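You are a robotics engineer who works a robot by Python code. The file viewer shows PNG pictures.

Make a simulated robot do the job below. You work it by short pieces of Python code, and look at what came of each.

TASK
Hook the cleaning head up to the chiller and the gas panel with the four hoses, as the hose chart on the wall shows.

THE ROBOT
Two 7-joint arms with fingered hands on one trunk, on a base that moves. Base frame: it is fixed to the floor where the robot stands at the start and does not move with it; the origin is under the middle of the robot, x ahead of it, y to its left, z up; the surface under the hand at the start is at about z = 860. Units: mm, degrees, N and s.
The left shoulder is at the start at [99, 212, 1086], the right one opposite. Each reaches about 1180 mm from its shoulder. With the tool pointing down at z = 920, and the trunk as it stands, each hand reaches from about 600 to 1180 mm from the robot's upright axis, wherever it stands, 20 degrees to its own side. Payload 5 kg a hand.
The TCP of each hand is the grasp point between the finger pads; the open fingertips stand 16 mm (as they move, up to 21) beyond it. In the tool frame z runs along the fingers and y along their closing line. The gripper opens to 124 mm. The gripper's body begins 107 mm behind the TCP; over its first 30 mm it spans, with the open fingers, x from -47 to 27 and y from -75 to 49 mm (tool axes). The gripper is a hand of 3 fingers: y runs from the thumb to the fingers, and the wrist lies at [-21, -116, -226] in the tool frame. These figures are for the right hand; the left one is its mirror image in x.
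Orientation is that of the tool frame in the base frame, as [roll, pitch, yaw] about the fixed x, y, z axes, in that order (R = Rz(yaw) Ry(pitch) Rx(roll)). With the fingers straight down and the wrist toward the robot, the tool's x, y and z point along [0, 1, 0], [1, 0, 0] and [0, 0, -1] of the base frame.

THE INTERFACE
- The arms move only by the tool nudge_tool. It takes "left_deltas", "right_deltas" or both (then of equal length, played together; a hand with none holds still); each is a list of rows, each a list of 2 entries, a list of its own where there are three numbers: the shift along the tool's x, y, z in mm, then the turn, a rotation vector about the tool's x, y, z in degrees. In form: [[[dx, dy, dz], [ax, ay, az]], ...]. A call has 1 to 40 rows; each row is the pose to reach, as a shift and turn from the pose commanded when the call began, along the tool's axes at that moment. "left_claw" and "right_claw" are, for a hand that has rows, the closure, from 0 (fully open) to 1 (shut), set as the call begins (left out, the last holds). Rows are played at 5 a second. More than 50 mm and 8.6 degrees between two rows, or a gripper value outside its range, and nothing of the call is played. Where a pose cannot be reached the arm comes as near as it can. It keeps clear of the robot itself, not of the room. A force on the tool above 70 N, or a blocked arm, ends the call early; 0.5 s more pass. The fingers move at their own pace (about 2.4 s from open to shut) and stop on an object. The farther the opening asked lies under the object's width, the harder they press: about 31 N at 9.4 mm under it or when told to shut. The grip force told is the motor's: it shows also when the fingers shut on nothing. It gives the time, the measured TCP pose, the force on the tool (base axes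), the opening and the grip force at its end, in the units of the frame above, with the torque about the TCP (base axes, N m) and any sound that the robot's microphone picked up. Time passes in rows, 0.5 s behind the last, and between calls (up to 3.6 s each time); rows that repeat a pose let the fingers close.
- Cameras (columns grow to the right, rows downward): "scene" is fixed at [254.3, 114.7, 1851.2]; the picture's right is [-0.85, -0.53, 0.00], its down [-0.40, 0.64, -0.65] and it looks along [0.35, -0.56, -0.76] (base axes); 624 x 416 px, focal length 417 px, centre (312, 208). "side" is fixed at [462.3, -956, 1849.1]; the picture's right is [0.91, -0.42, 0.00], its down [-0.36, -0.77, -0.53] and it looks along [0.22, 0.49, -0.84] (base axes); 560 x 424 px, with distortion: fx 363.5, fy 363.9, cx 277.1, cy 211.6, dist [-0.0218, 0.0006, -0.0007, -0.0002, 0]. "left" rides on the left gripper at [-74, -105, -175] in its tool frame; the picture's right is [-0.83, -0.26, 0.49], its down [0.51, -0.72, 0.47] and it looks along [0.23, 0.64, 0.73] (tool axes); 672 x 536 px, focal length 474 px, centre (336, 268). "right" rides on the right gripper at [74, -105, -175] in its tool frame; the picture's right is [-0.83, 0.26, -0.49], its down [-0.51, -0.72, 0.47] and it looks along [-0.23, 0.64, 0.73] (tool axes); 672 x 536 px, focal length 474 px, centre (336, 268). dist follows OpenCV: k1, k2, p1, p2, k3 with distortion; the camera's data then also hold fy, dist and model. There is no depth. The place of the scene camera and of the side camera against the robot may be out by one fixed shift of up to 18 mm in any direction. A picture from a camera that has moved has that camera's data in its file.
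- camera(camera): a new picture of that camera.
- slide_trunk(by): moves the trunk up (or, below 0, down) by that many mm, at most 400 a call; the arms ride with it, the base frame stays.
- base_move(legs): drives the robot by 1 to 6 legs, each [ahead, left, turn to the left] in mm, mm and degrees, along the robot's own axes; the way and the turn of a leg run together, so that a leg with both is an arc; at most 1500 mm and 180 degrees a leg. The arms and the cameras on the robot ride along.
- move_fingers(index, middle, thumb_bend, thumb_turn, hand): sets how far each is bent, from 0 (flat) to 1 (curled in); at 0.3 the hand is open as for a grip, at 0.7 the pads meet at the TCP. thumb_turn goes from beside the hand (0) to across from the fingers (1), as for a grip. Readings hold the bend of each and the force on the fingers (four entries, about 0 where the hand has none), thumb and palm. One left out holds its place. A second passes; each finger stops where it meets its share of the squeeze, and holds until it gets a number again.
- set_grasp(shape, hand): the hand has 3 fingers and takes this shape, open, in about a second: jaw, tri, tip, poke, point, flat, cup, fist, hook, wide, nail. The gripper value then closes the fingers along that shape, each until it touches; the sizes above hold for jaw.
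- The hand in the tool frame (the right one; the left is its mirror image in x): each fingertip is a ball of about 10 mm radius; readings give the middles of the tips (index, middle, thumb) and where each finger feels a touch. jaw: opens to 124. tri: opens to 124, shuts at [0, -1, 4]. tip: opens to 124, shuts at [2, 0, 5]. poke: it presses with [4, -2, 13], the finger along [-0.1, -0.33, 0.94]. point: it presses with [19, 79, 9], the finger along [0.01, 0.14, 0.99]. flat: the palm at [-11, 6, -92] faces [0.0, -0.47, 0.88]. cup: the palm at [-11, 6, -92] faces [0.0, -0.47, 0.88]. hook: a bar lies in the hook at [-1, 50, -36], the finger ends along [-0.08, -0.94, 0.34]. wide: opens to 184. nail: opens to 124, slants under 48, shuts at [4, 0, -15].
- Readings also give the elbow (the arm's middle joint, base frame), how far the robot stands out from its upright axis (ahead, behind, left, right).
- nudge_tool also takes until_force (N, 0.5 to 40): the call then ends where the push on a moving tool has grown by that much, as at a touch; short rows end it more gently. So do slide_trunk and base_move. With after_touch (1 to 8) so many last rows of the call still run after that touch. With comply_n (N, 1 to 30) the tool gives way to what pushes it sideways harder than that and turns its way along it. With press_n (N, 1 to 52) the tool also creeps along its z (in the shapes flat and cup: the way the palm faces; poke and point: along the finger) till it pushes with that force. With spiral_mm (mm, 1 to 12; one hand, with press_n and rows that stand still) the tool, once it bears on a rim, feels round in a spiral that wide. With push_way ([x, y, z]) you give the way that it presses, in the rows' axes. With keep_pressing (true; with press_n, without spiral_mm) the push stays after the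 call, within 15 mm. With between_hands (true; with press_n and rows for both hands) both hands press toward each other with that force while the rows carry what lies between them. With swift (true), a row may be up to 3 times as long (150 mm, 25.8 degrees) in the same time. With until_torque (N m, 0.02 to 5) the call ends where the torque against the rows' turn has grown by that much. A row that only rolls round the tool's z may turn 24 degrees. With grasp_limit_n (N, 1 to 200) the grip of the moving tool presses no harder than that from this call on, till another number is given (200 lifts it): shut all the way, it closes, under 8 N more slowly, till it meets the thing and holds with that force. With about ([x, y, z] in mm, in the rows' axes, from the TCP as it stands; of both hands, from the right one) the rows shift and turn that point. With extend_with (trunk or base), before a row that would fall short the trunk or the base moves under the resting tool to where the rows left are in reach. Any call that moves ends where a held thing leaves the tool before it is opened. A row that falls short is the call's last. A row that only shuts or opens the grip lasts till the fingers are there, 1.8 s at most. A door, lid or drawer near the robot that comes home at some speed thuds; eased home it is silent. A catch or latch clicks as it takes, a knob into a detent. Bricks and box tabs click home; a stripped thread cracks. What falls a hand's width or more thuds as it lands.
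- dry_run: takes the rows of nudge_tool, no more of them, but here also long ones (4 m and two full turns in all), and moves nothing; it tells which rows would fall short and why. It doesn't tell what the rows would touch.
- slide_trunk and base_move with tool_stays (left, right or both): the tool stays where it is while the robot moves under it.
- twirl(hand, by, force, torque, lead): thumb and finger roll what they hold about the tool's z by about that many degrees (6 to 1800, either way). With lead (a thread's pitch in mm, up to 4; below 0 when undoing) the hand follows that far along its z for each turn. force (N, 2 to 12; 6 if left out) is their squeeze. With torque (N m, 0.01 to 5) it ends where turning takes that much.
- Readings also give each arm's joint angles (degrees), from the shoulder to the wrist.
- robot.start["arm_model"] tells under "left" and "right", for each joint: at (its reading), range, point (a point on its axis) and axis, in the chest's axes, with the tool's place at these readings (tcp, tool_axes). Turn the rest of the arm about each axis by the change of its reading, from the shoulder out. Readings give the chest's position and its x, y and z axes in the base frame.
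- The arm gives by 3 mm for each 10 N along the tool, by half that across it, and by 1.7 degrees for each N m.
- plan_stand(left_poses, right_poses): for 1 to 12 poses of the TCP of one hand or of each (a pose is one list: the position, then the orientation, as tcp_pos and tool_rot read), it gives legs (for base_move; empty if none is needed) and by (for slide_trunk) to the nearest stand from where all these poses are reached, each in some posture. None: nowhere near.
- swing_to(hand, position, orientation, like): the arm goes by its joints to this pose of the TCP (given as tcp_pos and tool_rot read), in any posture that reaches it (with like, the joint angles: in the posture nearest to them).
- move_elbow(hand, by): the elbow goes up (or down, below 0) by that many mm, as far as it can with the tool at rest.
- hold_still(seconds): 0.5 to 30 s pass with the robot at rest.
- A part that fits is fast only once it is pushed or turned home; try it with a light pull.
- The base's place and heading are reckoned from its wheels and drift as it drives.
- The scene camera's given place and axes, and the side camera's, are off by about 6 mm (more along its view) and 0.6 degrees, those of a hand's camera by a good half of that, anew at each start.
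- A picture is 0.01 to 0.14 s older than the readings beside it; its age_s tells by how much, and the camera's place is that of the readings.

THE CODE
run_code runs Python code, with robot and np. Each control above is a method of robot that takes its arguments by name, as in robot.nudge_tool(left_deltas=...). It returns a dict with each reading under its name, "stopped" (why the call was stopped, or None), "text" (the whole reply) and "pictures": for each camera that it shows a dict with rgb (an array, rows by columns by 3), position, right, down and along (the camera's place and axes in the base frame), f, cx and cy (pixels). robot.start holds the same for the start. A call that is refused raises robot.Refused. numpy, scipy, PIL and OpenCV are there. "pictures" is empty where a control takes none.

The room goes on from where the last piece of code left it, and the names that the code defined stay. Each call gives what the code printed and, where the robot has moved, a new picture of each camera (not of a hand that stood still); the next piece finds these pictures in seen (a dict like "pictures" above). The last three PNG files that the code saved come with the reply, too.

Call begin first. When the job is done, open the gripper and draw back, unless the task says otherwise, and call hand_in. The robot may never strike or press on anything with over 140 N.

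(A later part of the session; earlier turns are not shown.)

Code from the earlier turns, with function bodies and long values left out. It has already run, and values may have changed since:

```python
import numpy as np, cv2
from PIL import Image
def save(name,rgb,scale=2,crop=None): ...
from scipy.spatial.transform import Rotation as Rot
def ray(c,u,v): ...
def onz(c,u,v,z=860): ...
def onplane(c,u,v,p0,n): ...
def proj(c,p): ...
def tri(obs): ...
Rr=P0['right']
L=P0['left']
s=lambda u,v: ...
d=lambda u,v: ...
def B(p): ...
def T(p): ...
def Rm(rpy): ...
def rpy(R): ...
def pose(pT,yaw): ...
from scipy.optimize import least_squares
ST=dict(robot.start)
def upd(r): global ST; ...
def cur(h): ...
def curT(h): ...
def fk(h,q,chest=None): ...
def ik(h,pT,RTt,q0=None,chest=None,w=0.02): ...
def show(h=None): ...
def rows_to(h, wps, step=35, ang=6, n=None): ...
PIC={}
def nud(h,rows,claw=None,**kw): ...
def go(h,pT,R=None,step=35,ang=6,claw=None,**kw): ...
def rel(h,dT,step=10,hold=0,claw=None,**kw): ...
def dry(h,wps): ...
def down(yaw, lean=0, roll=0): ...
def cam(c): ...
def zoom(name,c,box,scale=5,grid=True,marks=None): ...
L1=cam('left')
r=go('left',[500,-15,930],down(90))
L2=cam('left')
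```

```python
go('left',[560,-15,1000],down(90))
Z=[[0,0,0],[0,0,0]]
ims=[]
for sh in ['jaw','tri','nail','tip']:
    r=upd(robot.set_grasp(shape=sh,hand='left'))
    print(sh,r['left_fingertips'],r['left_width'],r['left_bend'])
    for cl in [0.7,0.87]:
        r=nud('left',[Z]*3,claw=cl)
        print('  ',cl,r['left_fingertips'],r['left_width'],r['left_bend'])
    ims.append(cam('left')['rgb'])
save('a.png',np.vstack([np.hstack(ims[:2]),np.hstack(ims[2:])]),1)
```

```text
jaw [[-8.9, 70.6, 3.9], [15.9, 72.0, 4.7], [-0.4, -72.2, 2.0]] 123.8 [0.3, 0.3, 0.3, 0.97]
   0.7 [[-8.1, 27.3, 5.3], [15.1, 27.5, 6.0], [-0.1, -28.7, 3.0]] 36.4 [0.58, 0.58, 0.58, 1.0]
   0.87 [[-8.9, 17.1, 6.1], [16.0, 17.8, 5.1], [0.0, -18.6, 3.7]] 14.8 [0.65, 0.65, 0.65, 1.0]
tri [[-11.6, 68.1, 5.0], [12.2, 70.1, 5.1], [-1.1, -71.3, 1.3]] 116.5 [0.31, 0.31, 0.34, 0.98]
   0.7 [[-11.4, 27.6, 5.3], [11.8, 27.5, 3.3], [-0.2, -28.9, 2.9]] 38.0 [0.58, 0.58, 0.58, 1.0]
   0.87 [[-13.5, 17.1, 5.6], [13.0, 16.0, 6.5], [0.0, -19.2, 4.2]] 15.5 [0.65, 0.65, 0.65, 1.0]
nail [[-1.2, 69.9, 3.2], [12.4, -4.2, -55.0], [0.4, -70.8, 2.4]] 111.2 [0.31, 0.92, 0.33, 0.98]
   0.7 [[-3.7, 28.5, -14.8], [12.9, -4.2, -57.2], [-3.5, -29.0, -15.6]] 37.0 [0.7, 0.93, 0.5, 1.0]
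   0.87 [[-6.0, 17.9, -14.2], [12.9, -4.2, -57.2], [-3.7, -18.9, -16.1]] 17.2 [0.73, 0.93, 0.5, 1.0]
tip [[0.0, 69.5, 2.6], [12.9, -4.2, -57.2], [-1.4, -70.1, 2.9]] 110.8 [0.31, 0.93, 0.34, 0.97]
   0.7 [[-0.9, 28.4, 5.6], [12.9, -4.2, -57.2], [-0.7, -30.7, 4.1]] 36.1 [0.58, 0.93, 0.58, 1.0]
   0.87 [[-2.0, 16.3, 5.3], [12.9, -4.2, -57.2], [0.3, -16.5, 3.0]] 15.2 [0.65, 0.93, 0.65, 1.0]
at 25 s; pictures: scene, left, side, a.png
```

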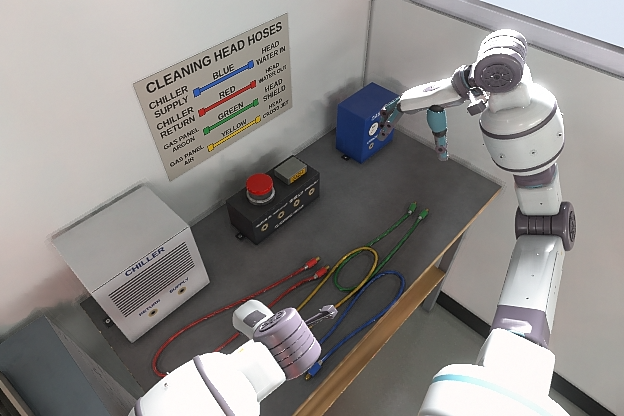

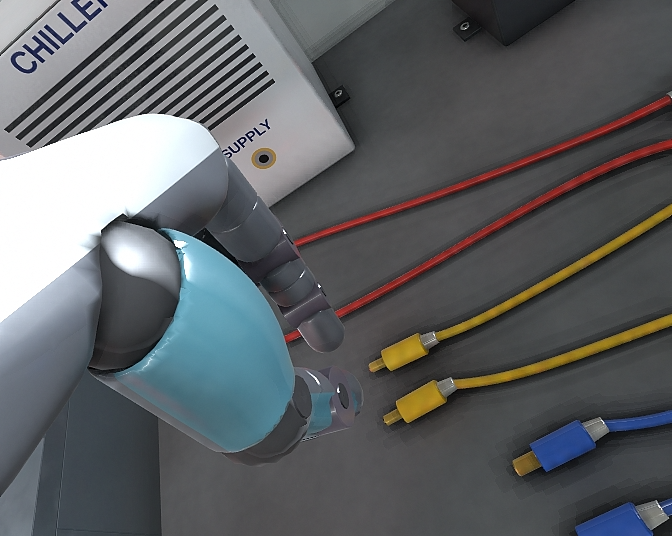

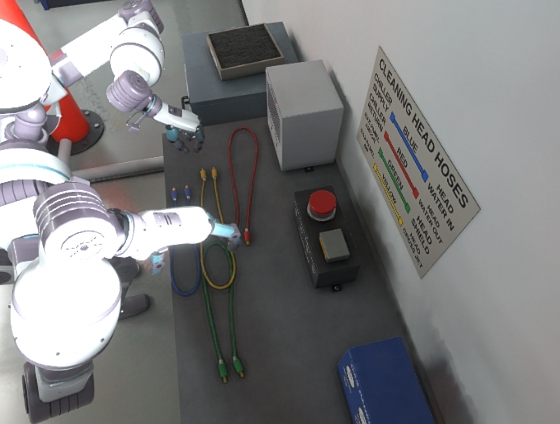

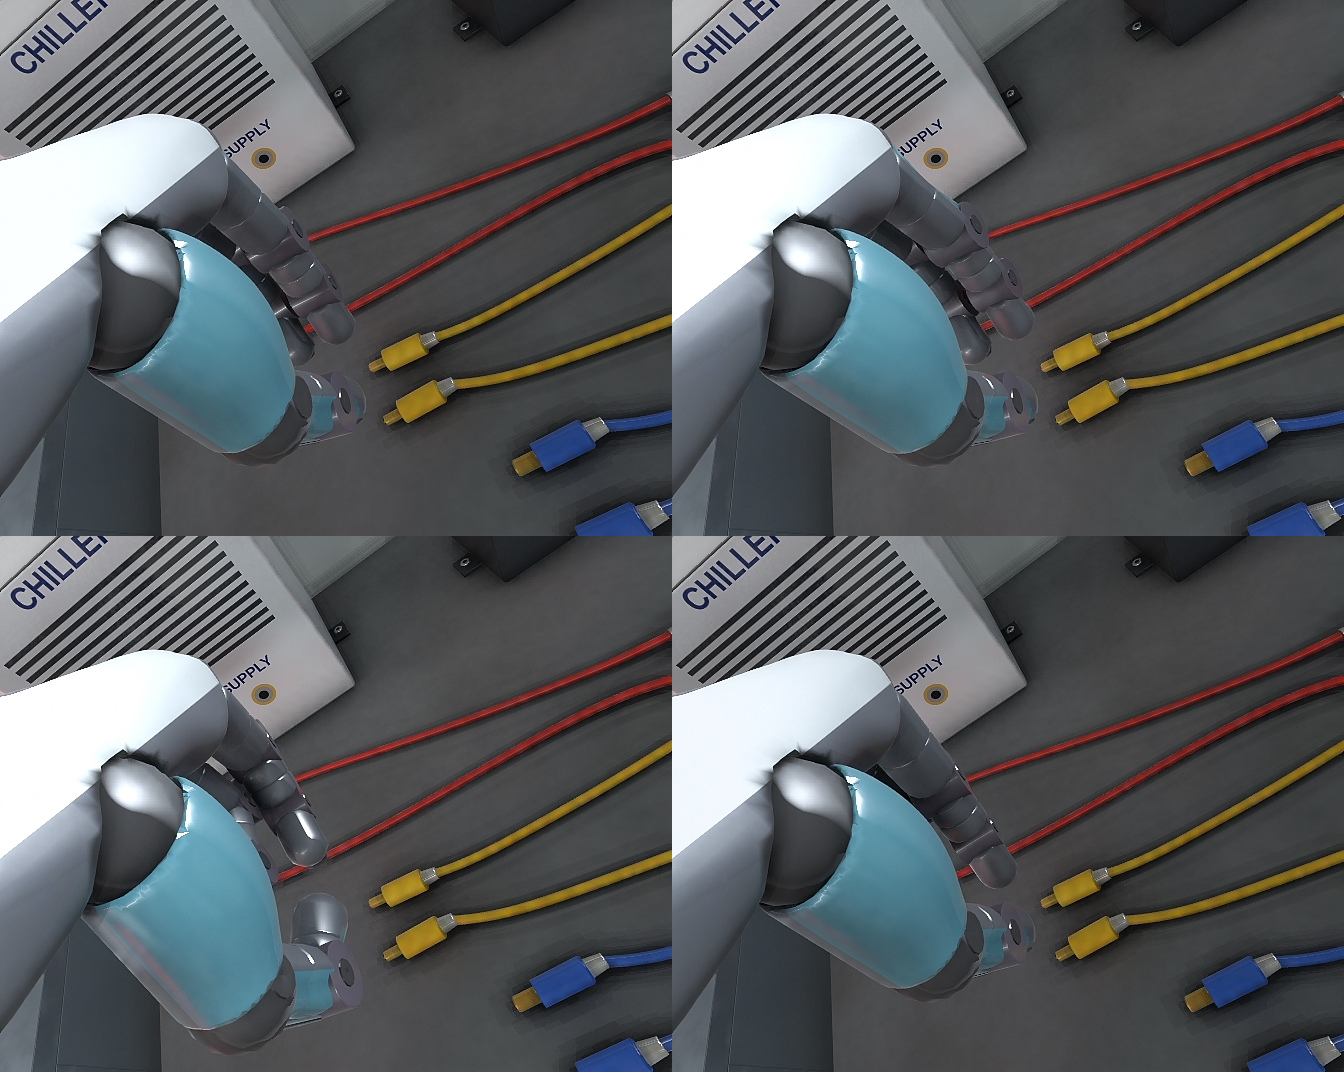

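```python
def cam(c):
    r=robot.camera(camera=c); p=dict(r['pictures'][c]); 
    if c in('left','right'): p['tcp']=cur(c); p['hand']=c
    PIC[c]=p; return p
def mount(c,h):
    p,R=c['tcp'] if 'tcp' in c else cur(h)
    return R.T@(c['position']-p), R.T@np.array([c['right'],c['down'],c['along']]).T
MT={}
for h in('left','right'):
    c=cam(h); MT[h]=mount(c,h); print(h,MT[h][0],np.round(MT[h][1],3).tolist())
def viewpose(h,target,R,px,dist):
    t,Rc=MT[h]; d=Rc@np.array([(px[0]-336)/473.5,(px[1]-268)/473.5,1]); d/=np.linalg.norm(d)
    return np.array(target,float)-R@(t+d*dist)
SOCK={'return':[845,108,921],'supply':[845,24,921],'win':[840,-256.6,921],'wout':[840,-321,921],'shield':[840,-384,921],'cross':[840,-447.5,921],'argon':[848,-750,921],'air':[848,-825,921]}
views=[]
for tg,R,px,dist in [([845,66,921],down(90),(470,200),330),([845,66,921],down(90,0,25),(480,280),330),([845,66,921],down(55,0,15),(500,250),330),([840,-320,921],down(50,0,15),(500,250),400),([840,-320,921],down(80,0,20),(500,250),380)]:
    p=viewpose('left',tg,R,px,dist); print(p); views.append((p,R))
dry('left',views)
```

```text
left [ -74.4 -105.7 -175.4] [[-0.83, 0.507, 0.232], [-0.263, -0.722, 0.64], [0.492, 0.47, 0.733]]
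right [  74.2 -103.  -174.7] [[-0.829, -0.51, -0.23], [0.264, -0.72, 0.642], [-0.493, 0.471, 0.731]]
[740.2 164.3 998.7]
[ 831.1  142.9 1045.5]
[ 863.9  172.1 1037.2]
[ 854.7 -198.2 1103.6]
[ 812.  -212.2 1089.3]
22 rows: every row is in reach
left fingertips at the last pose, as now bent (base frame): [[756.0, -397.0, 1080.0], [763.0, -384.0, 1145.0], [728.0, -383.0, 1093.0]]
at 25 s; pictures: scene, side
```

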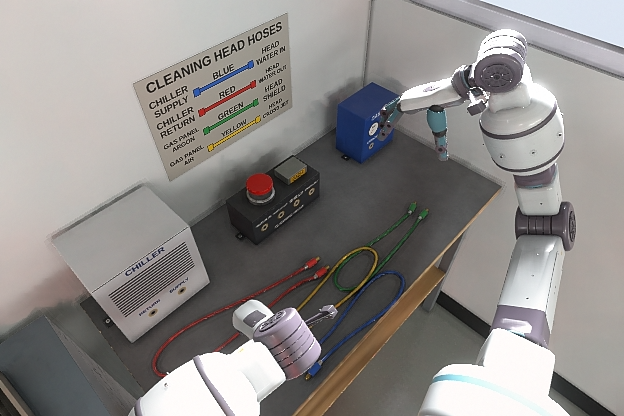

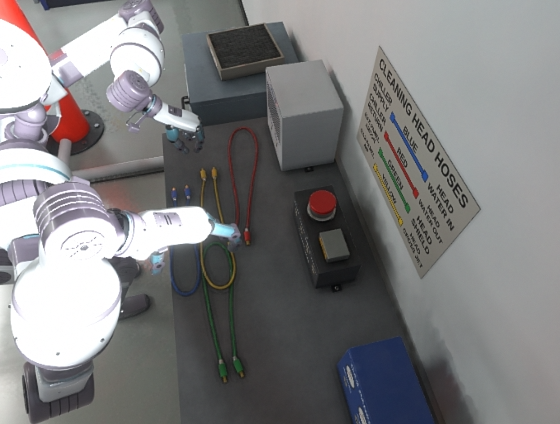

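```python
BOX={'table':([445,-950,0],[1060,215,866]),'chiller':([845,-56,860],[1040,190,1118]),'head':([838,-490,860],[950,-212,978]),'cap':([855,-320,860],[935,-235,1030]),'head2':([850,-460,860],[935,-370,1005]),
     'gas':([846,-880,860],[970,-695,1065]),'back':([1045,-2000,0],[1300,2000,3000]),'rwall':([-2000,-1300,0],[1300,-940,3000]),'cab':([600,240,0],[1060,760,900])}
def hand_sph(h,op=20):
    m=1 if h=='right' else -1
    s=[((0,op/2+10,4),10,'f'),((0,-op/2-10,4),10,'f'),((2,op/2+24,-22),14,'f'),((0,-op/2-22,-22),14,'f'),((5,op/2+30,-52),15,'f'),((-16,40,-55),15,'f'),((0,-op/2-38,-52),16,'f'),((0,-58,-85),21,'p'),((0,-50,-115),22,'p'),
       ((-20,30,-100),22,'p'),((5,30,-100),22,'p'),((-22,-5,-130),25,'p'),((3,-5,-130),25,'p'),((-22,-45,-150),27,'p'),((0,-45,-150),27,'p'),((-21,-80,-180),42,'w'),((-21,-116,-226),62,'w'),((74,-105,-175),28,'cam')]
    return [(np.array([m*c[0],c[1],c[2]],float),r,n) for c,r,n in s]
def bd(p,b):
    lo,hi=np.array(b[0]),np.array(b[1]); q=np.maximum(lo-p,p-hi)
    return np.linalg.norm(np.maximum(q,0))+min(q.max(),0)
def world_sph(h,pT,R,q=None,op=20):
    out=[(np.array(pT)+R@c,r,n) for c,r,n in hand_sph(h,op)]
    if q is not None:
        _,_,pts=fk(h,q); sh,el,wr=T(pts[1]),T(pts[3]),T(pts[5])
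        for t,r in((.0,68),(.2,55),(.4,72),(.6,82),(.8,65)): out.append((el+(wr-el)*t,r,'fore'))
        for t in(.3,.55,.8): out.append((sh+(el-sh)*t,60,'upper'))
    return out
def other(h): return 'left' if h=='right' else 'right'
def clear(h,pT,R,q=None,op=20,oth=True):
    sp=world_sph(h,pT,R,q,op); res=[]
    for c,r,n in sp:
        for k,b in BOX.items(): res.append((bd(c,b)-r,n,k))
    if oth is not False:
        o=other(h)
        so=world_sph(o,*curT(o),ST[o+'_joint angles'],ST[o+'_width']) if oth is True else oth
        for c,r,n in sp:
            for c2,r2,n2 in so: res.append((np.linalg.norm(c-c2)-r-r2,n,'other-'+n2))
    res.sort(key=lambda x:x[0]); o=[];seen_=set()
    for x in res:
        if (x[1],x[2]) not in seen_: seen_.add((x[1],x[2])); o.append((int(round(x[0])),x[1],x[2]))
        if len(o)==3: break
    return o
def check(h,wps,op=20,verbose=True):
    pa,Ra=curT(h); q=np.array(ST[h+'_joint angles']); worstall=1e9
    for pb,Rb in wps:
        pb=np.array(pb,float); Rb=Ra if Rb is None else Rb; rv=Rot.from_matrix(Ra.T@Rb).as_rotvec()
        k=max(1,int(np.ceil(max(np.linalg.norm(pb-pa)/50,np.degrees(np.linalg.norm(rv))/15)))); worst=None; emax=0
        for i in range(1,k+1):
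            p=pa+(pb-pa)*i/k; R=Ra@Rot.from_rotvec(rv*i/k).as_matrix(); q,e=ik(h,p,R,q); emax=max(emax,e)
            c=clear(h,p,R,q,op)
            if worst is None or c[0][0]<worst[0][0]: worst=c
        worstall=min(worstall,worst[0][0])
        if verbose: print(pb,'ikerr %.1f'%emax,'q',np.round(q),worst)
        pa,Ra=pb,Rb
    return worstall
views=[]
for tg,R,px,dist in [([845,66,921],down(90),(470,200),340),([845,66,921],down(90,0,-20),(480,280),330),([845,66,921],down(55,0,-25),(500,250),350),([845,66,921],down(120,0,-15),(470,200),350),([840,-320,921],down(50,0,-20),(500,250),420),([840,-320,921],down(80,0,-20),(500,250),380)]:
    p=viewpose('left',tg,R,px,dist); views.append((p,R))
check('left',views)
dry('left',views)
```

```text
[ 733.8  165.  1006.4] ikerr 0.0 q [132.  35. -79. 110.  67. -84.  62.] [(56, 'f', 'chiller'), (59, 'p', 'chiller'), (117, 'f', 'cab')]
[747.1 142.9 999.2] ikerr 0.0 q [128.  36. -81. 120.  42. -79.  73.] [(59, 'f', 'chiller'), (70, 'p', 'chiller'), (118, 'f', 'cab')]
[798.4 219.7 991.4] ikerr 0.0 q [123.  48. -78. 106.  77. -38.  15.] [(20, 'f', 'chiller'), (49, 'p', 'chiller'), (70, 'f', 'cab')]
[676.   83.6 980.4] ikerr 0.0 q [ 130.   20.  -83.  120.   47. -115.  104.] [(37, 'f', 'chiller'), (57, 'p', 'chiller'), (78, 'f', 'cab')]
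[ 772.5 -127.4 1044.2] ikerr 0.0 q [129.  14. -78. 100.  61. -55.  41.] [(56, 'f', 'chiller'), (67, 'p', 'chiller'), (137, 'f', 'head')]
[ 716.1 -195.3 1020.2] ikerr 0.0 q [132.  -0. -82. 104.  41. -87.  81.] [(94, 'f', 'head'), (100, 'f', 'cap'), (109, 'p', 'chiller')]
25 rows: every row is in reach
left fingertips at the last pose, as now bent (base frame): [[669.0, -361.0, 1022.0], [637.0, -331.0, 1074.0], [640.0, -346.0, 1013.0]]
at 25 s; pictures: scene, side
```

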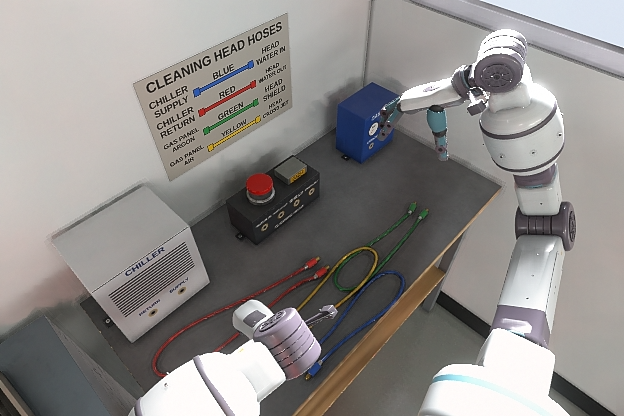

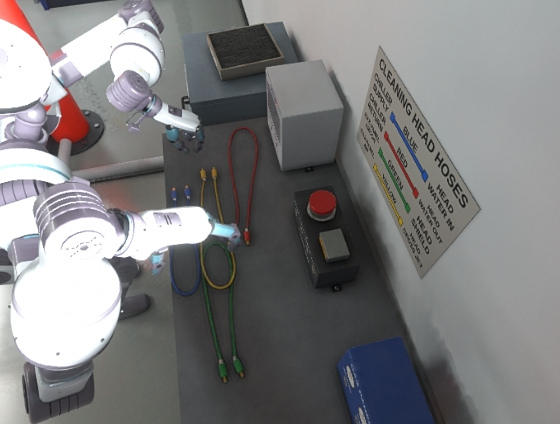

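```python
views[2]=(views[2][0]+[-35,0,0],views[2][1])
views[3]=(views[3][0]+[0,20,0],down(110,0,-15))
CAL=[]
for p,R in views:
    go('left',p,R,step=30,ang=5)
    upd(robot.hold_still(seconds=0.6))
    CAL.append(cam('left')); print(curT('left')[0]-p)
ims=[c['rgb'] for c in CAL]
save('a.png',np.vstack([np.hstack(ims[:3]),np.hstack(ims[3:])]),1)
show()
```

```text
[-1.1  1.7  1.4]
[ 1.4 -1.2 -1.1]
[-1.  -0.6  0.4]
[ 0.8 -1.6  1.2]
[-0.2  1.8 -0.7]
[-0.1 -1.8 -0.2]
left T [ 716.  -197.1 1020. ] rpyT [159.9  -0.1  80.3] F [-0.2  0.7  0.4] w 15.7 gf 0.0 q [134.4  -0.5 -83.7 104.3  42.7 -86.2  82.6] elb [ 515.4  294.  1154.3]
right T [ 578.1 -502.7 1233.7] rpyT [180.   0. 103.] F [-0.1 -0.9 -0.6] w 123.6 gf 0.1 q [  34.9   85.4   61.4  105.1   92.6 -113.1   12. ] elb [ 268.9 -649.6 1076.6]
at 43 s; pictures: scene, left, side
```

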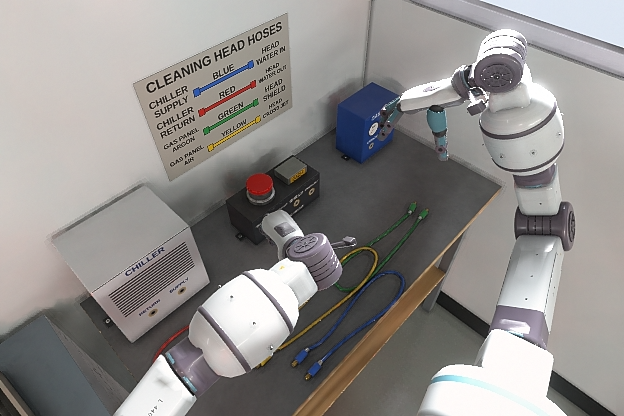

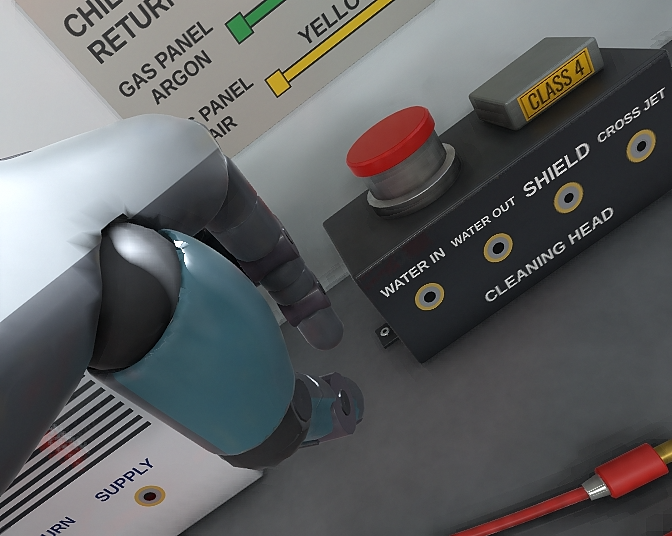

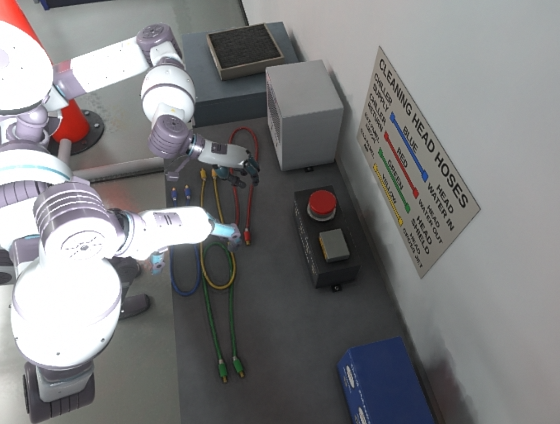

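```python
def ring(c,px,win=34):
    a=np.asarray(c['rgb']).astype(float); H,W=a.shape[:2]
    x0,y0=int(px[0])-win,int(px[1])-win
    if not(6<px[0]<W-6 and 6<px[1]<H-6): return None
    x1,y1=min(W,x0+2*win),min(H,y0+2*win); x0=max(0,x0);y0=max(0,y0)
    w=cv2.resize(a[y0:y1,x0:x1],None,fx=4,fy=4,interpolation=cv2.INTER_CUBIC)
    yv=(w[...,0]+w[...,1])/2-w[...,2]
    m=((yv>max(18,0.5*np.percentile(yv,99)))&(w[...,1]>0.6*w[...,0])).astype(np.uint8)
    cs,hier=cv2.findContours(m,cv2.RETR_CCOMP,cv2.CHAIN_APPROX_NONE)
    best=None
    for i,cn in enumerate(cs):
        if hier[0][i][3]>=0 and cv2.contourArea(cn)>16*25:
            e=cv2.fitEllipse(cn); e2=cv2.fitEllipse(cs[hier[0][i][3]])
            if np.hypot(e[0][0]-e2[0][0],e[0][1]-e2[0][1])>5: continue
            cx=((e[0][0]+e2[0][0])/2+.5)/4-.5+x0; cy=((e[0][1]+e2[0][1])/2+.5)/4-.5+y0
            dd=np.hypot(cx-px[0],cy-px[1])
            if best is None or dd<best[0]: best=(dd,cx,cy,max(e2[1])/4)
    return None if best is None else best[1:]
def front(c,p): return (B(p)-c['position'])@c['along']>50
def find_all(c):
    o={}
    for k,p in SOCK.items():
        if front(c,p):
            f=ring(c,proj(c,B(p)))
            if f: o[k]=f
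    return o
for c in (L1,L2): c['hand']='left'
L['hand']='left';Rr['hand']='right'
OBS=[]
for i,c in enumerate(CAL+[L,L1,L2,Rr]):
    o=find_all(c); print(i,{k:np.round(v,1).tolist() for k,v in o.items()})
    for k,v in o.items(): OBS.append((c,k,v[0],v[1]))
for k in SOCK:
    ob=[(c,u,v) for c,kk,u,v in OBS if kk==k and c['hand']=='left']
    if len(ob)>1:
        p,e=tri(ob); print(k,T(p),e)
```

```text
0 {'return': [419.1, 231.9, 34.4], 'supply': [528.7, 165.5, 39.3]}
1 {'return': [424.3, 314.4, 35.5], 'supply': [539.0, 250.8, 39.6]}
2 {'return': [432.3, 289.2, 32.8], 'supply': [496.1, 215.1, 30.7], 'win': [656.0, 29.6, 26.6]}
3 {'return': [404.1, 220.6, 31.7], 'supply': [515.4, 179.8, 38.3]}
4 {'win': [457.6, 303.6, 30.3], 'wout': [494.1, 247.0, 28.6], 'shield': [526.4, 196.8, 27.4], 'cross': [555.3, 151.8, 26.3]}
5 {'supply': [149.4, 495.6, 31.3], 'win': [429.2, 296.2, 31.1], 'wout': [497.7, 247.4, 32.2], 'shield': [568.0, 197.2, 33.9], 'cross': [640.6, 145.5, 36.0]}
6 {'return': [423.2, 342.2, 21.9], 'supply': [493.8, 321.5, 23.7]}
7 {'supply': [292.5, 96.1, 27.7]}
8 {'supply': [205.5, 76.1, 26.8]}
9 {'win': [164.0, 168.6, 21.4], 'wout': [202.5, 201.9, 20.5], 'shield': [240.2, 234.5, 20.0], 'cross': [277.3, 266.6, 19.6], 'air': [482.9, 444.5, 18.1]}
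return [843.8 107.8 921.5] [1.2, 1.7, 0.8, 1.7, 1.3]
supply [843.9  23.7 921.9] [0.8, 2.0, 0.9, 1.5, 0.8, 1.0, 0.5, 1.2]
win [ 843.9 -257.8  923.1] [0.5, 0.7, 0.3]
wout [ 845.6 -322.2  922.1] [0.2, 0.2]
shield [ 845.7 -385.9  922.3] [0.3, 0.3]
cross [ 845.6 -449.6  922.6] [0.4, 0.4]
at 43 s; pictures: none, as the robot has not moved
```

```python
check('left',[([650,200,1100],down(80))])
go('left',[650,200,1100],down(80))
upd(robot.set_grasp(shape='tip',hand='right'))
nud('right',[Z]*3,claw=0.8)
views=[]
for tg,R,px,dist in [([845,-353,921],down(90),(200,200),400),([845,-353,921],down(125,0,-20),(190,260),400),([845,-353,921],down(100,0,-20),(190,260),360),([845,-353,921],down(75,0,-15),(190,230),380),([845,-785,921],down(70,0,-20),(190,230),480),([845,-785,921],down(90,0,-5),(210,200),400)]:
    p=viewpose('right',tg,R,px,dist); views.append((p,R))
check('right',views)
dry('right',views)
```

```text
[ 650.  200. 1100.] ikerr 0.0 q [136.  42. -69. 116.  79. -88.  51.] [(108, 'f', 'chiller'), (123, 'p', 'chiller'), (162, 'f', 'table')]
[ 693.  -458.  1052.9] ikerr 0.0 q [ 24.  78.  46. 115.  74. -93.  26.] [(127, 'f', 'head2'), (133, 'f', 'head'), (172, 'fore', 'table')]
[ 761.  -518.2 1031.6] ikerr 0.0 q [ 34.  68.  41.  96.  95. -78. -26.] [(75, 'f', 'head'), (81, 'f', 'head2'), (111, 'fore', 'table')]
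[ 730.3 -460.4 1007.6] ikerr 0.0 q [ 29.  60.  45. 119.  66. -78.   9.] [(76, 'f', 'head'), (80, 'f', 'head2'), (92, 'fore', 'table')]
[ 674.  -408.8 1016.6] ikerr 0.0 q [ 29.  67.  40. 134.  49. -97.  45.] [(99, 'fore', 'table'), (111, 'f', 'head'), (114, 'f', 'head2')]
[ 582.4 -800.6 1058.7] ikerr 0.0 q [ 25.  57.  79. 101.  53. -92.  -6.] [(101, 'p', 'rwall'), (103, 'f', 'rwall'), (121, 'w', 'rwall')]
[ 678.8 -883.5 1036.6] ikerr 0.0 q [ 25.  79.  60.  58.  74. -87. -31.] [(-26, 'w', 'rwall'), (8, 'p', 'rwall'), (22, 'fore', 'rwall')]
24 rows: every row is in reach
right fingertips at the last pose, as now bent (base frame): [[485.0, -1017.0, 1034.0], [451.0, -1025.0, 1093.0], [441.0, -1009.0, 1031.0]]
at 49 s; pictures: scene, right, left, side
```

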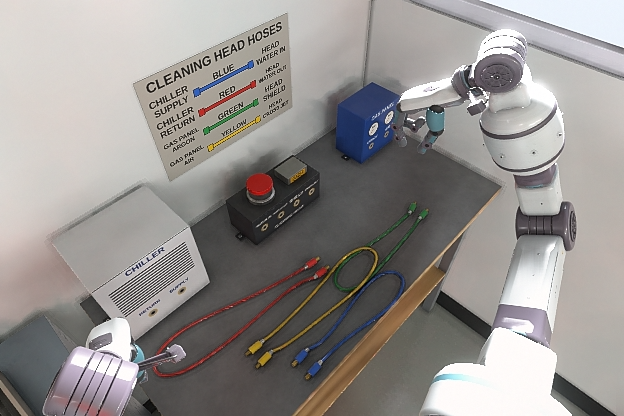

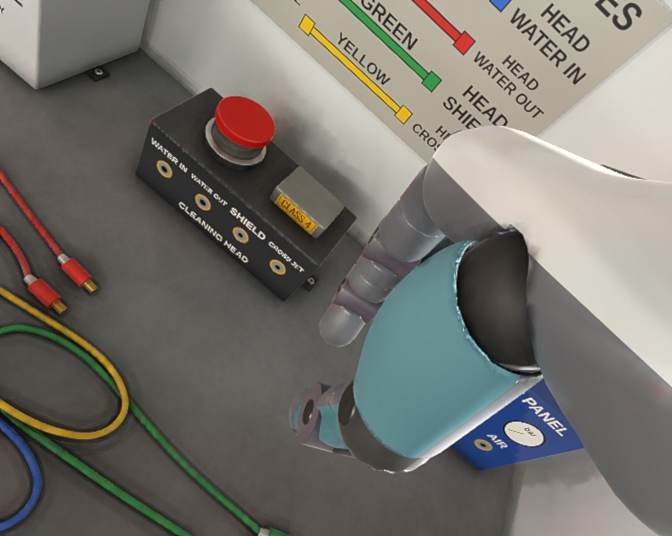

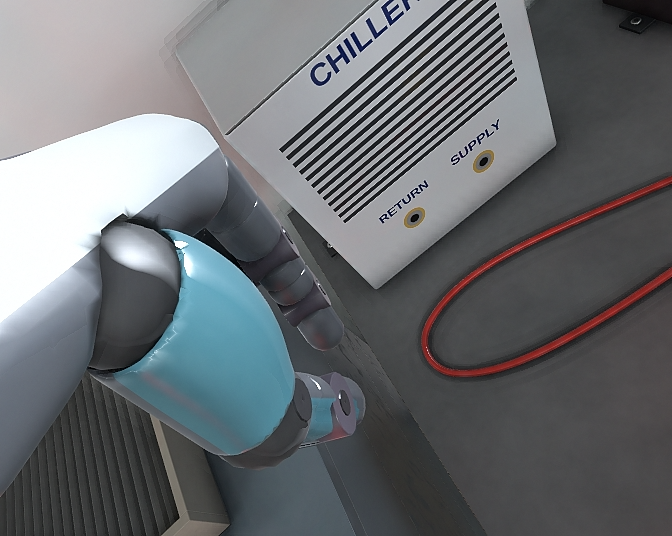

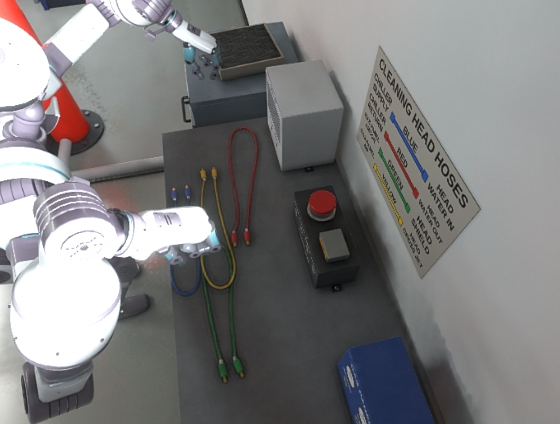

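```python
views=[(np.array([582.4,-780,1058.7]),down(70,0,-20)),(np.array([640,-720,1000.]),down(50,0,-20))]+views[:4]+[(np.array([630,-350,960.]),down(90))]
w=check('right',views)
assert w>50
CALR=[]
for p,R in views:
    go('right',p,R,step=30,ang=5)
    upd(robot.hold_still(seconds=0.6))
    CALR.append(cam('right')); print(curT('right')[0]-p, T(ST['right_elbow']))
save('g1.png',CALR[0]['rgb'],1.3);save('g2.png',CALR[1]['rgb'],1.3)
```

```text
[ 582.4 -780.  1058.7] ikerr 0.0 q [ 30.  56.  76. 104.  50. -96.  -6.] [(121, 'p', 'rwall'), (124, 'f', 'rwall'), (133, 'fore', 'table')]
[ 640. -720. 1000.] ikerr 0.0 q [ 30.  51.  60. 115.  28. -94.  19.] [(79, 'fore', 'table'), (113, 'f', 'table'), (172, 'f', 'gas')]
[ 693.  -458.  1052.9] ikerr 0.0 q [  44.   72.   33.  115.   69. -102.   23.] [(83, 'fore', 'table'), (123, 'f', 'table'), (160, 'f', 'gas')]
[ 761.  -518.2 1031.6] ikerr 0.0 q [ 50.  60.  38.  96.  85. -90. -26.] [(52, 'fore', 'table'), (75, 'f', 'head'), (81, 'f', 'head2')]
[ 730.3 -460.4 1007.6] ikerr 0.0 q [ 43.  52.  41. 119.  60. -89.   3.] [(40, 'fore', 'table'), (84, 'f', 'head'), (88, 'f', 'head2')]
[ 674.  -408.8 1016.6] ikerr 0.0 q [  45.   56.   32.  134.   42. -107.   35.] [(52, 'fore', 'table'), (111, 'f', 'head'), (114, 'f', 'head2')]
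[ 630. -350.  960.] ikerr 0.0 q [  45.   55.   29.  134.   57. -112.   31.] [(52, 'fore', 'table'), (80, 'f', 'table'), (114, 'upper', 'table')]
Traceback (most recent call last):
  File "code14", line 4, in <module>
    assert w>50
           ^^^^
AssertionError
at 49 s; pictures: none, as the robot has not moved
```

```python
def now(h): return clear(h,*curT(h),ST[h+'_joint angles'],ST[h+'_width'])
def sgo(h,p,R=None,margin=25,**kw):
    w=check(h,[(p,R)],op=ST[h+'_width'],verbose=False)
    if w<margin:
        check(h,[(p,R)],op=ST[h+'_width']); raise Exception('too close %s'%w)
    kw.setdefault('step',30); kw.setdefault('ang',5)
    return go(h,p,R,**kw)
CALR=[]
for p,R in views:
    sgo('right',p,R)
    upd(robot.hold_still(seconds=0.6))
    CALR.append(cam('right')); print(curT('right')[0]-p, T(ST['right_elbow']),now('right'))
save('g1.png',CALR[0]['rgb'],1.3);save('g2.png',CALR[1]['rgb'],1.3)
```

```text
[ 0.  -0.2  0.7] [ 199.5 -602.6  862.4] [(121, 'p', 'rwall'), (123, 'f', 'rwall'), (141, 'w', 'rwall')]
[ 0.1 -0.5 -1. ] [ 196.  -583.9  835.8] [(97, 'fore', 'table'), (112, 'f', 'table'), (171, 'f', 'gas')]
[ 0.6 -1.8  1. ] [ 269.3 -637.8  997.2] [(126, 'f', 'head2'), (133, 'f', 'head'), (150, 'fore', 'table')]
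[ 1.   2.  -2.3] [ 285.3 -605.5  918.8] [(71, 'f', 'head'), (78, 'f', 'head2'), (88, 'fore', 'table')]
[ 0.  -0.  -0.2] [ 249.4 -594.5  864.1] [(74, 'fore', 'table'), (83, 'f', 'head'), (87, 'f', 'head2')]
[-0.  -0.5  0.8] [ 258.5 -614.1  919.3] [(116, 'fore', 'table'), (132, 'f', 'table'), (139, 'f', 'head')]
[-0.3  0.1  1.3] [ 258.5 -614.1  919.3] [(81, 'f', 'table'), (107, 'fore', 'table'), (156, 'f', 'head')]
at 67 s; pictures: scene, right, side, g1.png, g2.png
```

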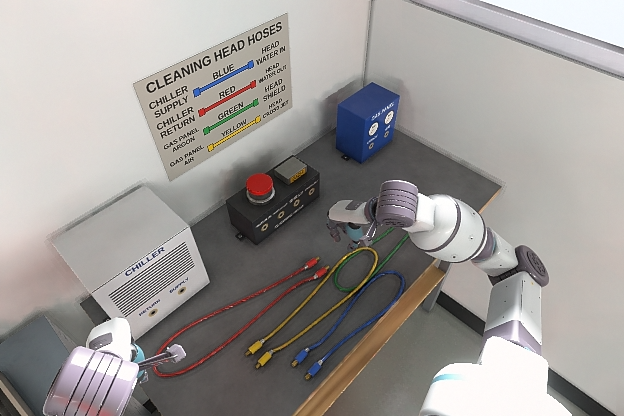

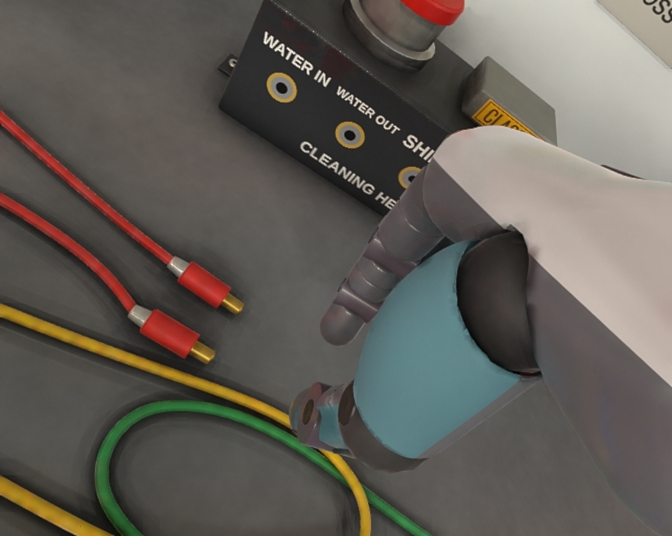

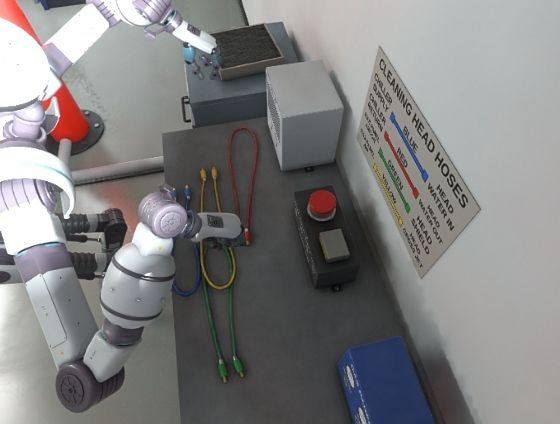

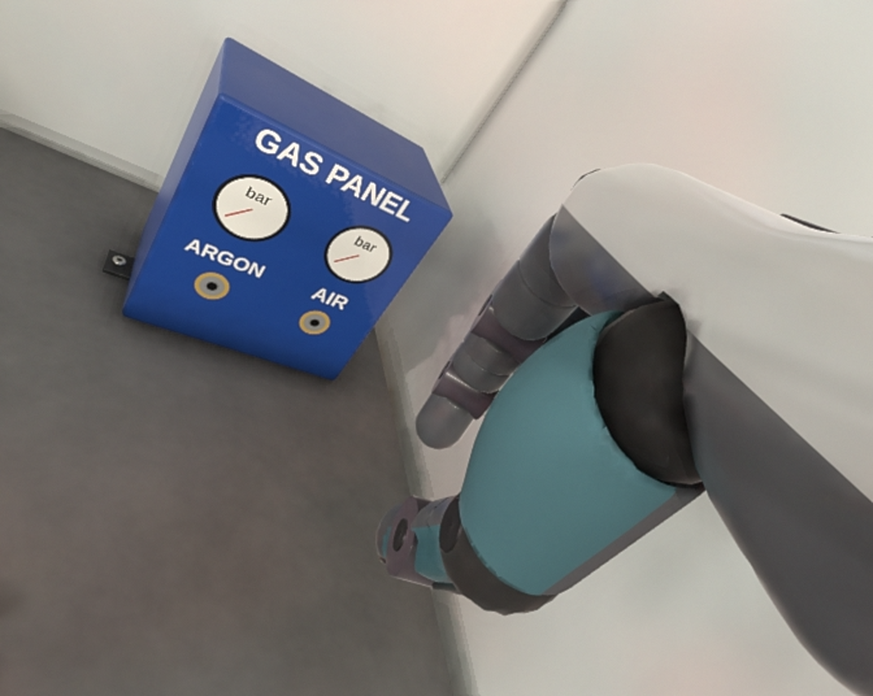

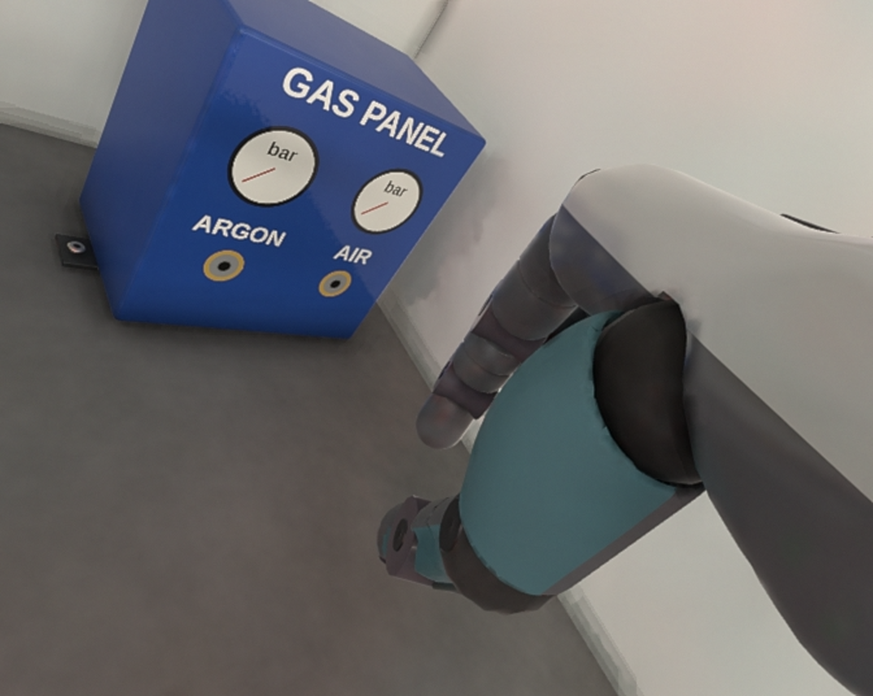

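```python
SOCK.update({'argon':[845,-745,921],'air':[845,-820,921]})
for i,c in enumerate(CALR):
    o=find_all(c); print(i,{k:np.round(v,1).tolist() for k,v in o.items()})
    for k,v in o.items(): OBS.append((c,k,v[0],v[1]))
COR={'left':np.zeros(6),'right':np.zeros(6)}
def cor(c,x=None):
    if 'hand' not in c or c.get('cor'): return c
    x=COR[c['hand']] if x is None else x
    Rc=np.array([c['right'],c['down'],c['along']]).T; u,_,vt=np.linalg.svd(Rc); Rc=u@vt
    d=dict(c); d['position']=c['position']+Rc@x[:3]; R2=Rc@Rot.from_rotvec(x[3:6],degrees=True).as_matrix()
    d['right'],d['down'],d['along']=R2.T; d['cor']=True
    return d
names=list(SOCK)
def res(x):
    cs={'left':x[:6],'right':x[6:12]}; P=x[12:].reshape(-1,3); o=[]
    for c,k,u,v in OBS: o+=list(proj(cor(c,cs[c['hand']]),B(P[names.index(k)]))-[u,v])
    o+=list(x[:3]/3*.5)+list(x[3:6]/.35*.5)+list(x[6:9]/3*.5)+list(x[9:12]/.35*.5)
    return np.array(o)
x0=np.r_[np.zeros(12),np.array([SOCK[k] for k in names],float).ravel()]
print('rms before',np.sqrt(np.mean(res(x0)**2)))
s_=least_squares(res,x0); x=s_.x
print('rms',np.sqrt(np.mean(s_.fun[:-12]**2))); print(np.round(x[:6],2).tolist(),np.round(x[6:12],2).tolist())
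for k,p in zip(names,x[12:].reshape(-1,3)): print(k,p)
print(np.round(s_.fun[:-12].reshape(-1,2).T,1))
```

```text
0 {'argon': [162.6, 219.7, 25.7], 'air': [241.7, 247.9, 22.5]}
1 {'argon': [171.8, 204.1, 30.6], 'air': [257.5, 218.0, 25.5]}
2 {'win': [79.6, 131.0, 36.8], 'wout': [156.3, 176.9, 33.1], 'shield': [226.8, 219.0, 30.3], 'cross': [292.0, 258.0, 28.6], 'argon': [535.5, 403.5, 25.0]}
3 {'win': [130.9, 182.2, 28.6], 'wout': [169.1, 232.4, 29.5], 'shield': [211.1, 287.6, 30.6], 'cross': [257.7, 348.7, 32.4]}
4 {'win': [74.8, 181.9, 36.4], 'wout': [148.7, 234.6, 34.6], 'shield': [220.2, 285.6, 33.0], 'cross': [289.5, 335.1, 32.2]}
5 {'win': [49.7, 176.9, 41.2], 'wout': [143.0, 213.1, 35.2], 'shield': [222.6, 244.1, 31.1], 'cross': [291.6, 270.9, 28.6]}
6 {'win': [281.3, 87.2, 33.3], 'wout': [349.6, 134.5, 30.5]}
rms before 2.8878205936195704
rms 0.6209425207397891
[5.0, 2.62, 3.24, -0.43, -0.16, 0.01] [3.38, 0.78, -0.57, -0.17, -0.2, -0.57]
return [841.2 107.8 915.1]
supply [842.   24.1 914.8]
win [ 846.1 -258.2  913.6]
wout [ 846.5 -322.1  913.8]
shield [ 847.  -385.8  913.8]
cross [ 847.5 -449.7  913.9]
argon [ 851.8 -743.6  912.2]
air [ 853.5 -828.6  911.9]
[[-0.1 -0.4 -1.6 -1.5  0.8  1.   0.4  1.3  1.5  0.2 -0.  -0.2 -0.3 -0.1  0.3 -0.  -0.4 -0.6  0.2  0.1 -0.8  0.9  0.6  0.4  0.1 -0.1 -0.3 -0.4 -0.2  0.2  0.1
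  -1.  -0.8 -0.8 -0.7 -0.1 -0.5 -0.5 -0.5 -0.5  1.   1.   0.8  0.8  0.8  0.6  0.4  0.3 -0.6 -0.6]
 [ 1.1  1.1 -0.6 -0.8 -0.1  0.1  0.4 -0.2 -0.1  0.3  0.3  0.3  0.3  1.3 -0.1 -0.2 -0.3 -0.5 -0.5 -0.8 -1.  -0.1  0.   0.   0.   0.   0.3  1.   0.9 -0.9 -1.1
  -0.6 -0.5 -0.4 -0.3  0.1 -0.5 -0.4 -0.3 -0.2  0.4  0.5  0.6  0.8  0.2  0.4  0.4  0.4 -0.5 -0.2]]
at 67 s; pictures: none, as the robot has not moved
```

```python
COR={'left':x[:6].copy(),'right':x[6:12].copy()}
for k,p in zip(names,x[12:].reshape(-1,3)): SOCK[k]=p.copy()
for ln in (30,-30):
    R=down(90,ln); print(ln,'tool z',R[:,2])
Rg=down(90,-30)
check('right',[([700,-450,950],Rg),([700,-450,880],Rg)])
dry('right',[([700,-450,950],Rg),([700,-450,880],Rg),([683,-287,950],Rg),([683,-287,875],Rg),([642,-282,875],Rg)])
```

```text
30 tool z [ 0.   0.5 -0.9]
-30 tool z [-0.  -0.5 -0.9]
[ 700. -450.  950.] ikerr 0.0 q [ 26.  81.  24. 127.  46. -95.  28.] [(71, 'f', 'table'), (84, 'f', 'head'), (95, 'f', 'head2')]
[ 700. -450.  880.] ikerr 0.0 q [ 22.  77.  21. 127.  38. -91.  29.] [(1, 'f', 'table'), (67, 'p', 'table'), (83, 'f', 'head')]
11 rows: every row is in reach
right fingertips at the last pose, as now bent (base frame): [[583.0, -424.0, 869.0], [562.0, -401.0, 930.0], [539.0, -416.0, 870.0]]
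at 67 s; pictures: scene, side
```

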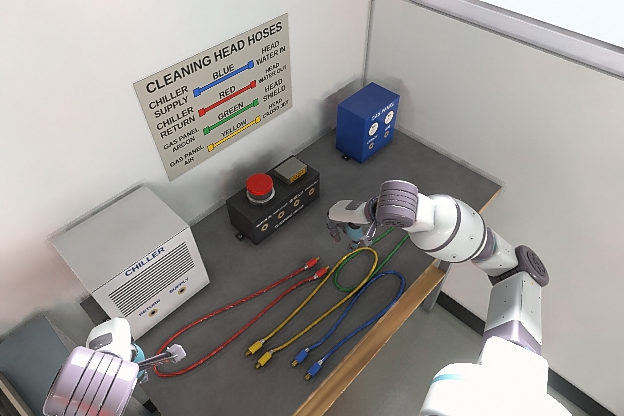

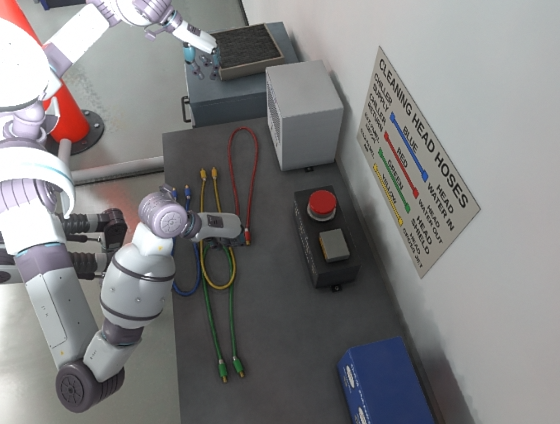

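```python
def tips(h):
    p,R=curT(h); return np.array([p+R@np.array(t) for t in ST[h+'_fingertips']])
sgo('right',[700,-400,930],Rg); upd(robot.hold_still(seconds=.5)); RV1=cam('right')
sgo('right',[700,-400,895],Rg,margin=5)
r=rel('right',[0,0,-35],step=2,until_force=3)
show('right'); print(tips('right')); print(r['text'])
r=upd(robot.hold_still(seconds=.5)); show('right'); print(tips('right'))
rel('right',[0,0,40])
```

```text
STOPPED: stopped in row 12 (right hand): the force on the tool changed by as much as was asked; the commanded pose now lies on the row's line, as far along as the tool got
right T [ 701.5 -399.9  876.6] rpyT [179.8  30.2  89.9] F [ 0.2  0.3 -0.1] w 22.8 gf 0.1 q [ 21.5  96.3   9.2 129.4  44.5 -82.6  50. ] elb [ 297.6 -635.4 1142.6]
[[ 723.6 -401.6  871.8]
 [ 697.4 -381.9  932.4]
 [ 676.6 -402.4  874. ]]
clock: 72.8
left_tcp_pos: [678.4, 45.7, 1099.8]
left_tool_rot: [180.0, -0.2, 66.7]
left_contact_force: [-0.3, 0.0, -0.5]
left_wrist_torque: [0.0, 0.02, -0.01]
left_width: 15.7
left_gripper_force: 0.0
left_shape: tip
left_bend: [0.63, 0.93, 0.64, 1.0]
left_finger forces: [0.0, 0.0, 0.0, 0.1, 0.0, 0.0]
left_fingertips: [[-2.7, 18.0, 6.1], [12.9, -4.2, -57.2], [-0.3, -18.8, 2.6]]
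left_joint angles: [133.2, 41.8, -68.1, 116.7, 78.1, -88.5, 50.7]
left_elbow: [473.4, 504.4, 1153.7]
right_tcp_pos: [593.6, -547.5, 876.6]
right_tool_rot: [179.8, 30.2, 76.9]
right_contact_force: [0.3, 0.2, -0.1]
right_wrist_torque: [-0.01, -0.04, -0.01]
right_width: 22.8
right_gripper_force: 0.1
right_shape: tip
right_bend: [0.61, 0.93, 0.63, 1.0]
right_finger forces: [0.4, 0.1, 0.0, 0.0, 0.0, 0.0]
right_fingertips: [[1.0, 22.0, 5.0], [-12.5, -4.0, -57.3], [-0.9, -25.0, 3.4]]
right_touch: [[5.9, 24.3, 17.1], -, -]
right_joint angles: [21.5, 96.3, 9.2, 129.4, 44.5, -82.6, 50.0]
right_elbow: [147.0, -686.1, 1142.6]
right joints allow a turn about the tool's z of: [110.0, -230.0]
trunk travel left (down, up): [-283.0, 281.0]
robot x, y, heading: [-2.6, 1.6, -0.1]
stands out: [738.0, 296.0, 594.0, 773.0]
chest position: [81.2, -0.0, 1105.5]
chest axes: [[0.8113, 0.0, -0.5846], [0.0, 1.0, 0.0], [0.5846, 0.0, 0.8113]]
stopped in row 12 (right hand): the force on the tool changed by as much as was asked; the commanded pose now lies on the row's line, as far along as the tool got
right T [ 701.4 -400.   876.6] rpyT [179.8  30.2  89.9] F [ 0.2 -0.1  1.5] w 23.9 gf 0.0 q [ 21.5  96.3   9.2 129.4  44.6 -82.6  50. ] elb [ 297.6 -635.4 1142.6]
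[[ 723.5 -401.6  871.8]
 [ 697.3 -381.9  932.4]
 [ 676.5 -402.4  874. ]]
at 75 s; pictures: scene, right, side
```

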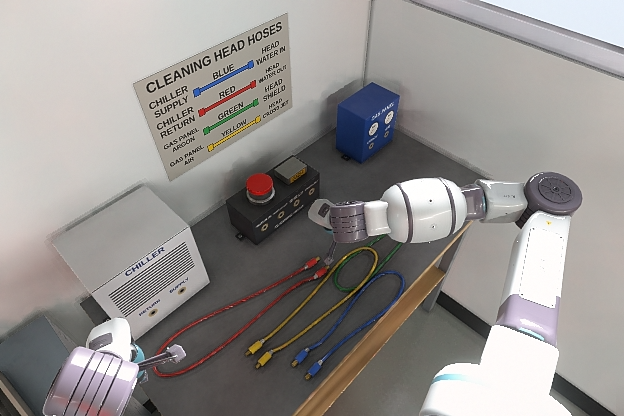

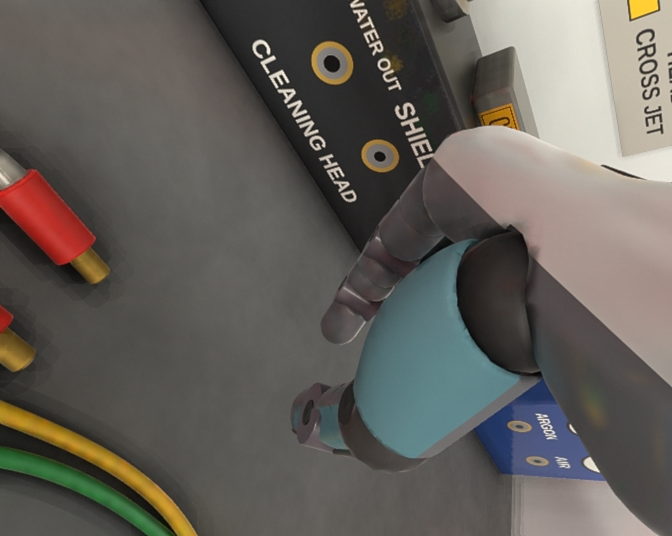

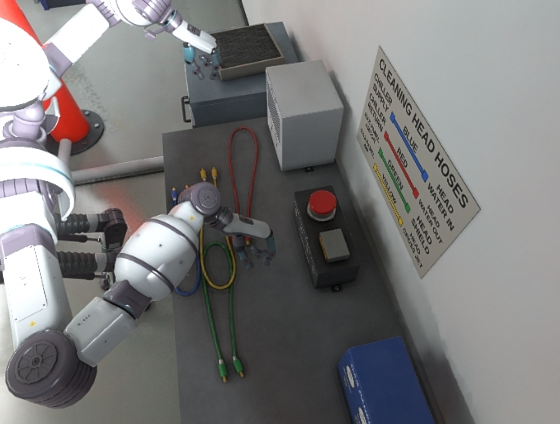

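```python
TZ=859.5
BOX['table'][1][2]=860
sgo('right',[672,-335,925],Rg); upd(robot.hold_still(seconds=.5)); RV2=cam('right')
def colmask(c,col):
    a=np.asarray(c['rgb']); h=cv2.cvtColor(a.astype(np.uint8),cv2.COLOR_RGB2HSV).astype(int); H,Sv,V=h[...,0],h[...,1],h[...,2]
    if col=='red': m=((H<8)|(H>170))&(Sv>120)&(V>50)
    if col=='green': m=(H>50)&(H<85)&(Sv>100)&(V>35)
    if col=='blue': m=(H>104)&(H<122)&(Sv>120)&(V>40)
    if col=='yellow': m=(H>15)&(H<32)&(Sv>130)&(V>60)
    return m.astype(np.uint8)
def blob(c,col,px):
    m=colmask(c,col); n,lab,st,ce=cv2.connectedComponentsWithStats(m)
    ok=[i for i in range(1,n) if st[i,4]>150]
    i=min(ok,key=lambda i:np.hypot(*(ce[i]-px))); return ce[i],(lab==i)
for nm,g in(('red1',[683,-287,868]),('red2',[642,-282,868])):
    ob=[]
    for c in (CALR[6],RV2,Rr):
        cc=cor(c); ce,m=blob(c,'red',proj(cc,B(g))); ob.append((cc,*ce)); print(nm,ce,m.sum(),T(onz(cc,*ce,TZ+8)))
    p,e=tri(ob); print(T(p),e)
zoom('a.png',RV2,(110,230,330,450),5)
```

```text
red1 [203.6 284.5] 1293 [ 687.6 -286.2  867.5]
red1 [194.  282.6] 2167 [ 686.9 -286.   867.5]
red1 [ 75.2 271.8] 474 [ 685.9 -284.1  867.5]
[ 685.5 -285.3  869.8] [1.1, 0.5, 0.7]
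red2 [169.  333.1] 1624 [ 647.6 -283.6  867.5]
red2 [144.6 349.2] 3032 [ 646.8 -283.   867.5]
red2 [ 43.1 292.2] 529 [ 645.9 -281.9  867.5]
[ 646.2 -282.7  868.9] [1.1, 0.5, 0.9]
at 76 s; pictures: scene, right, side, a.png
```

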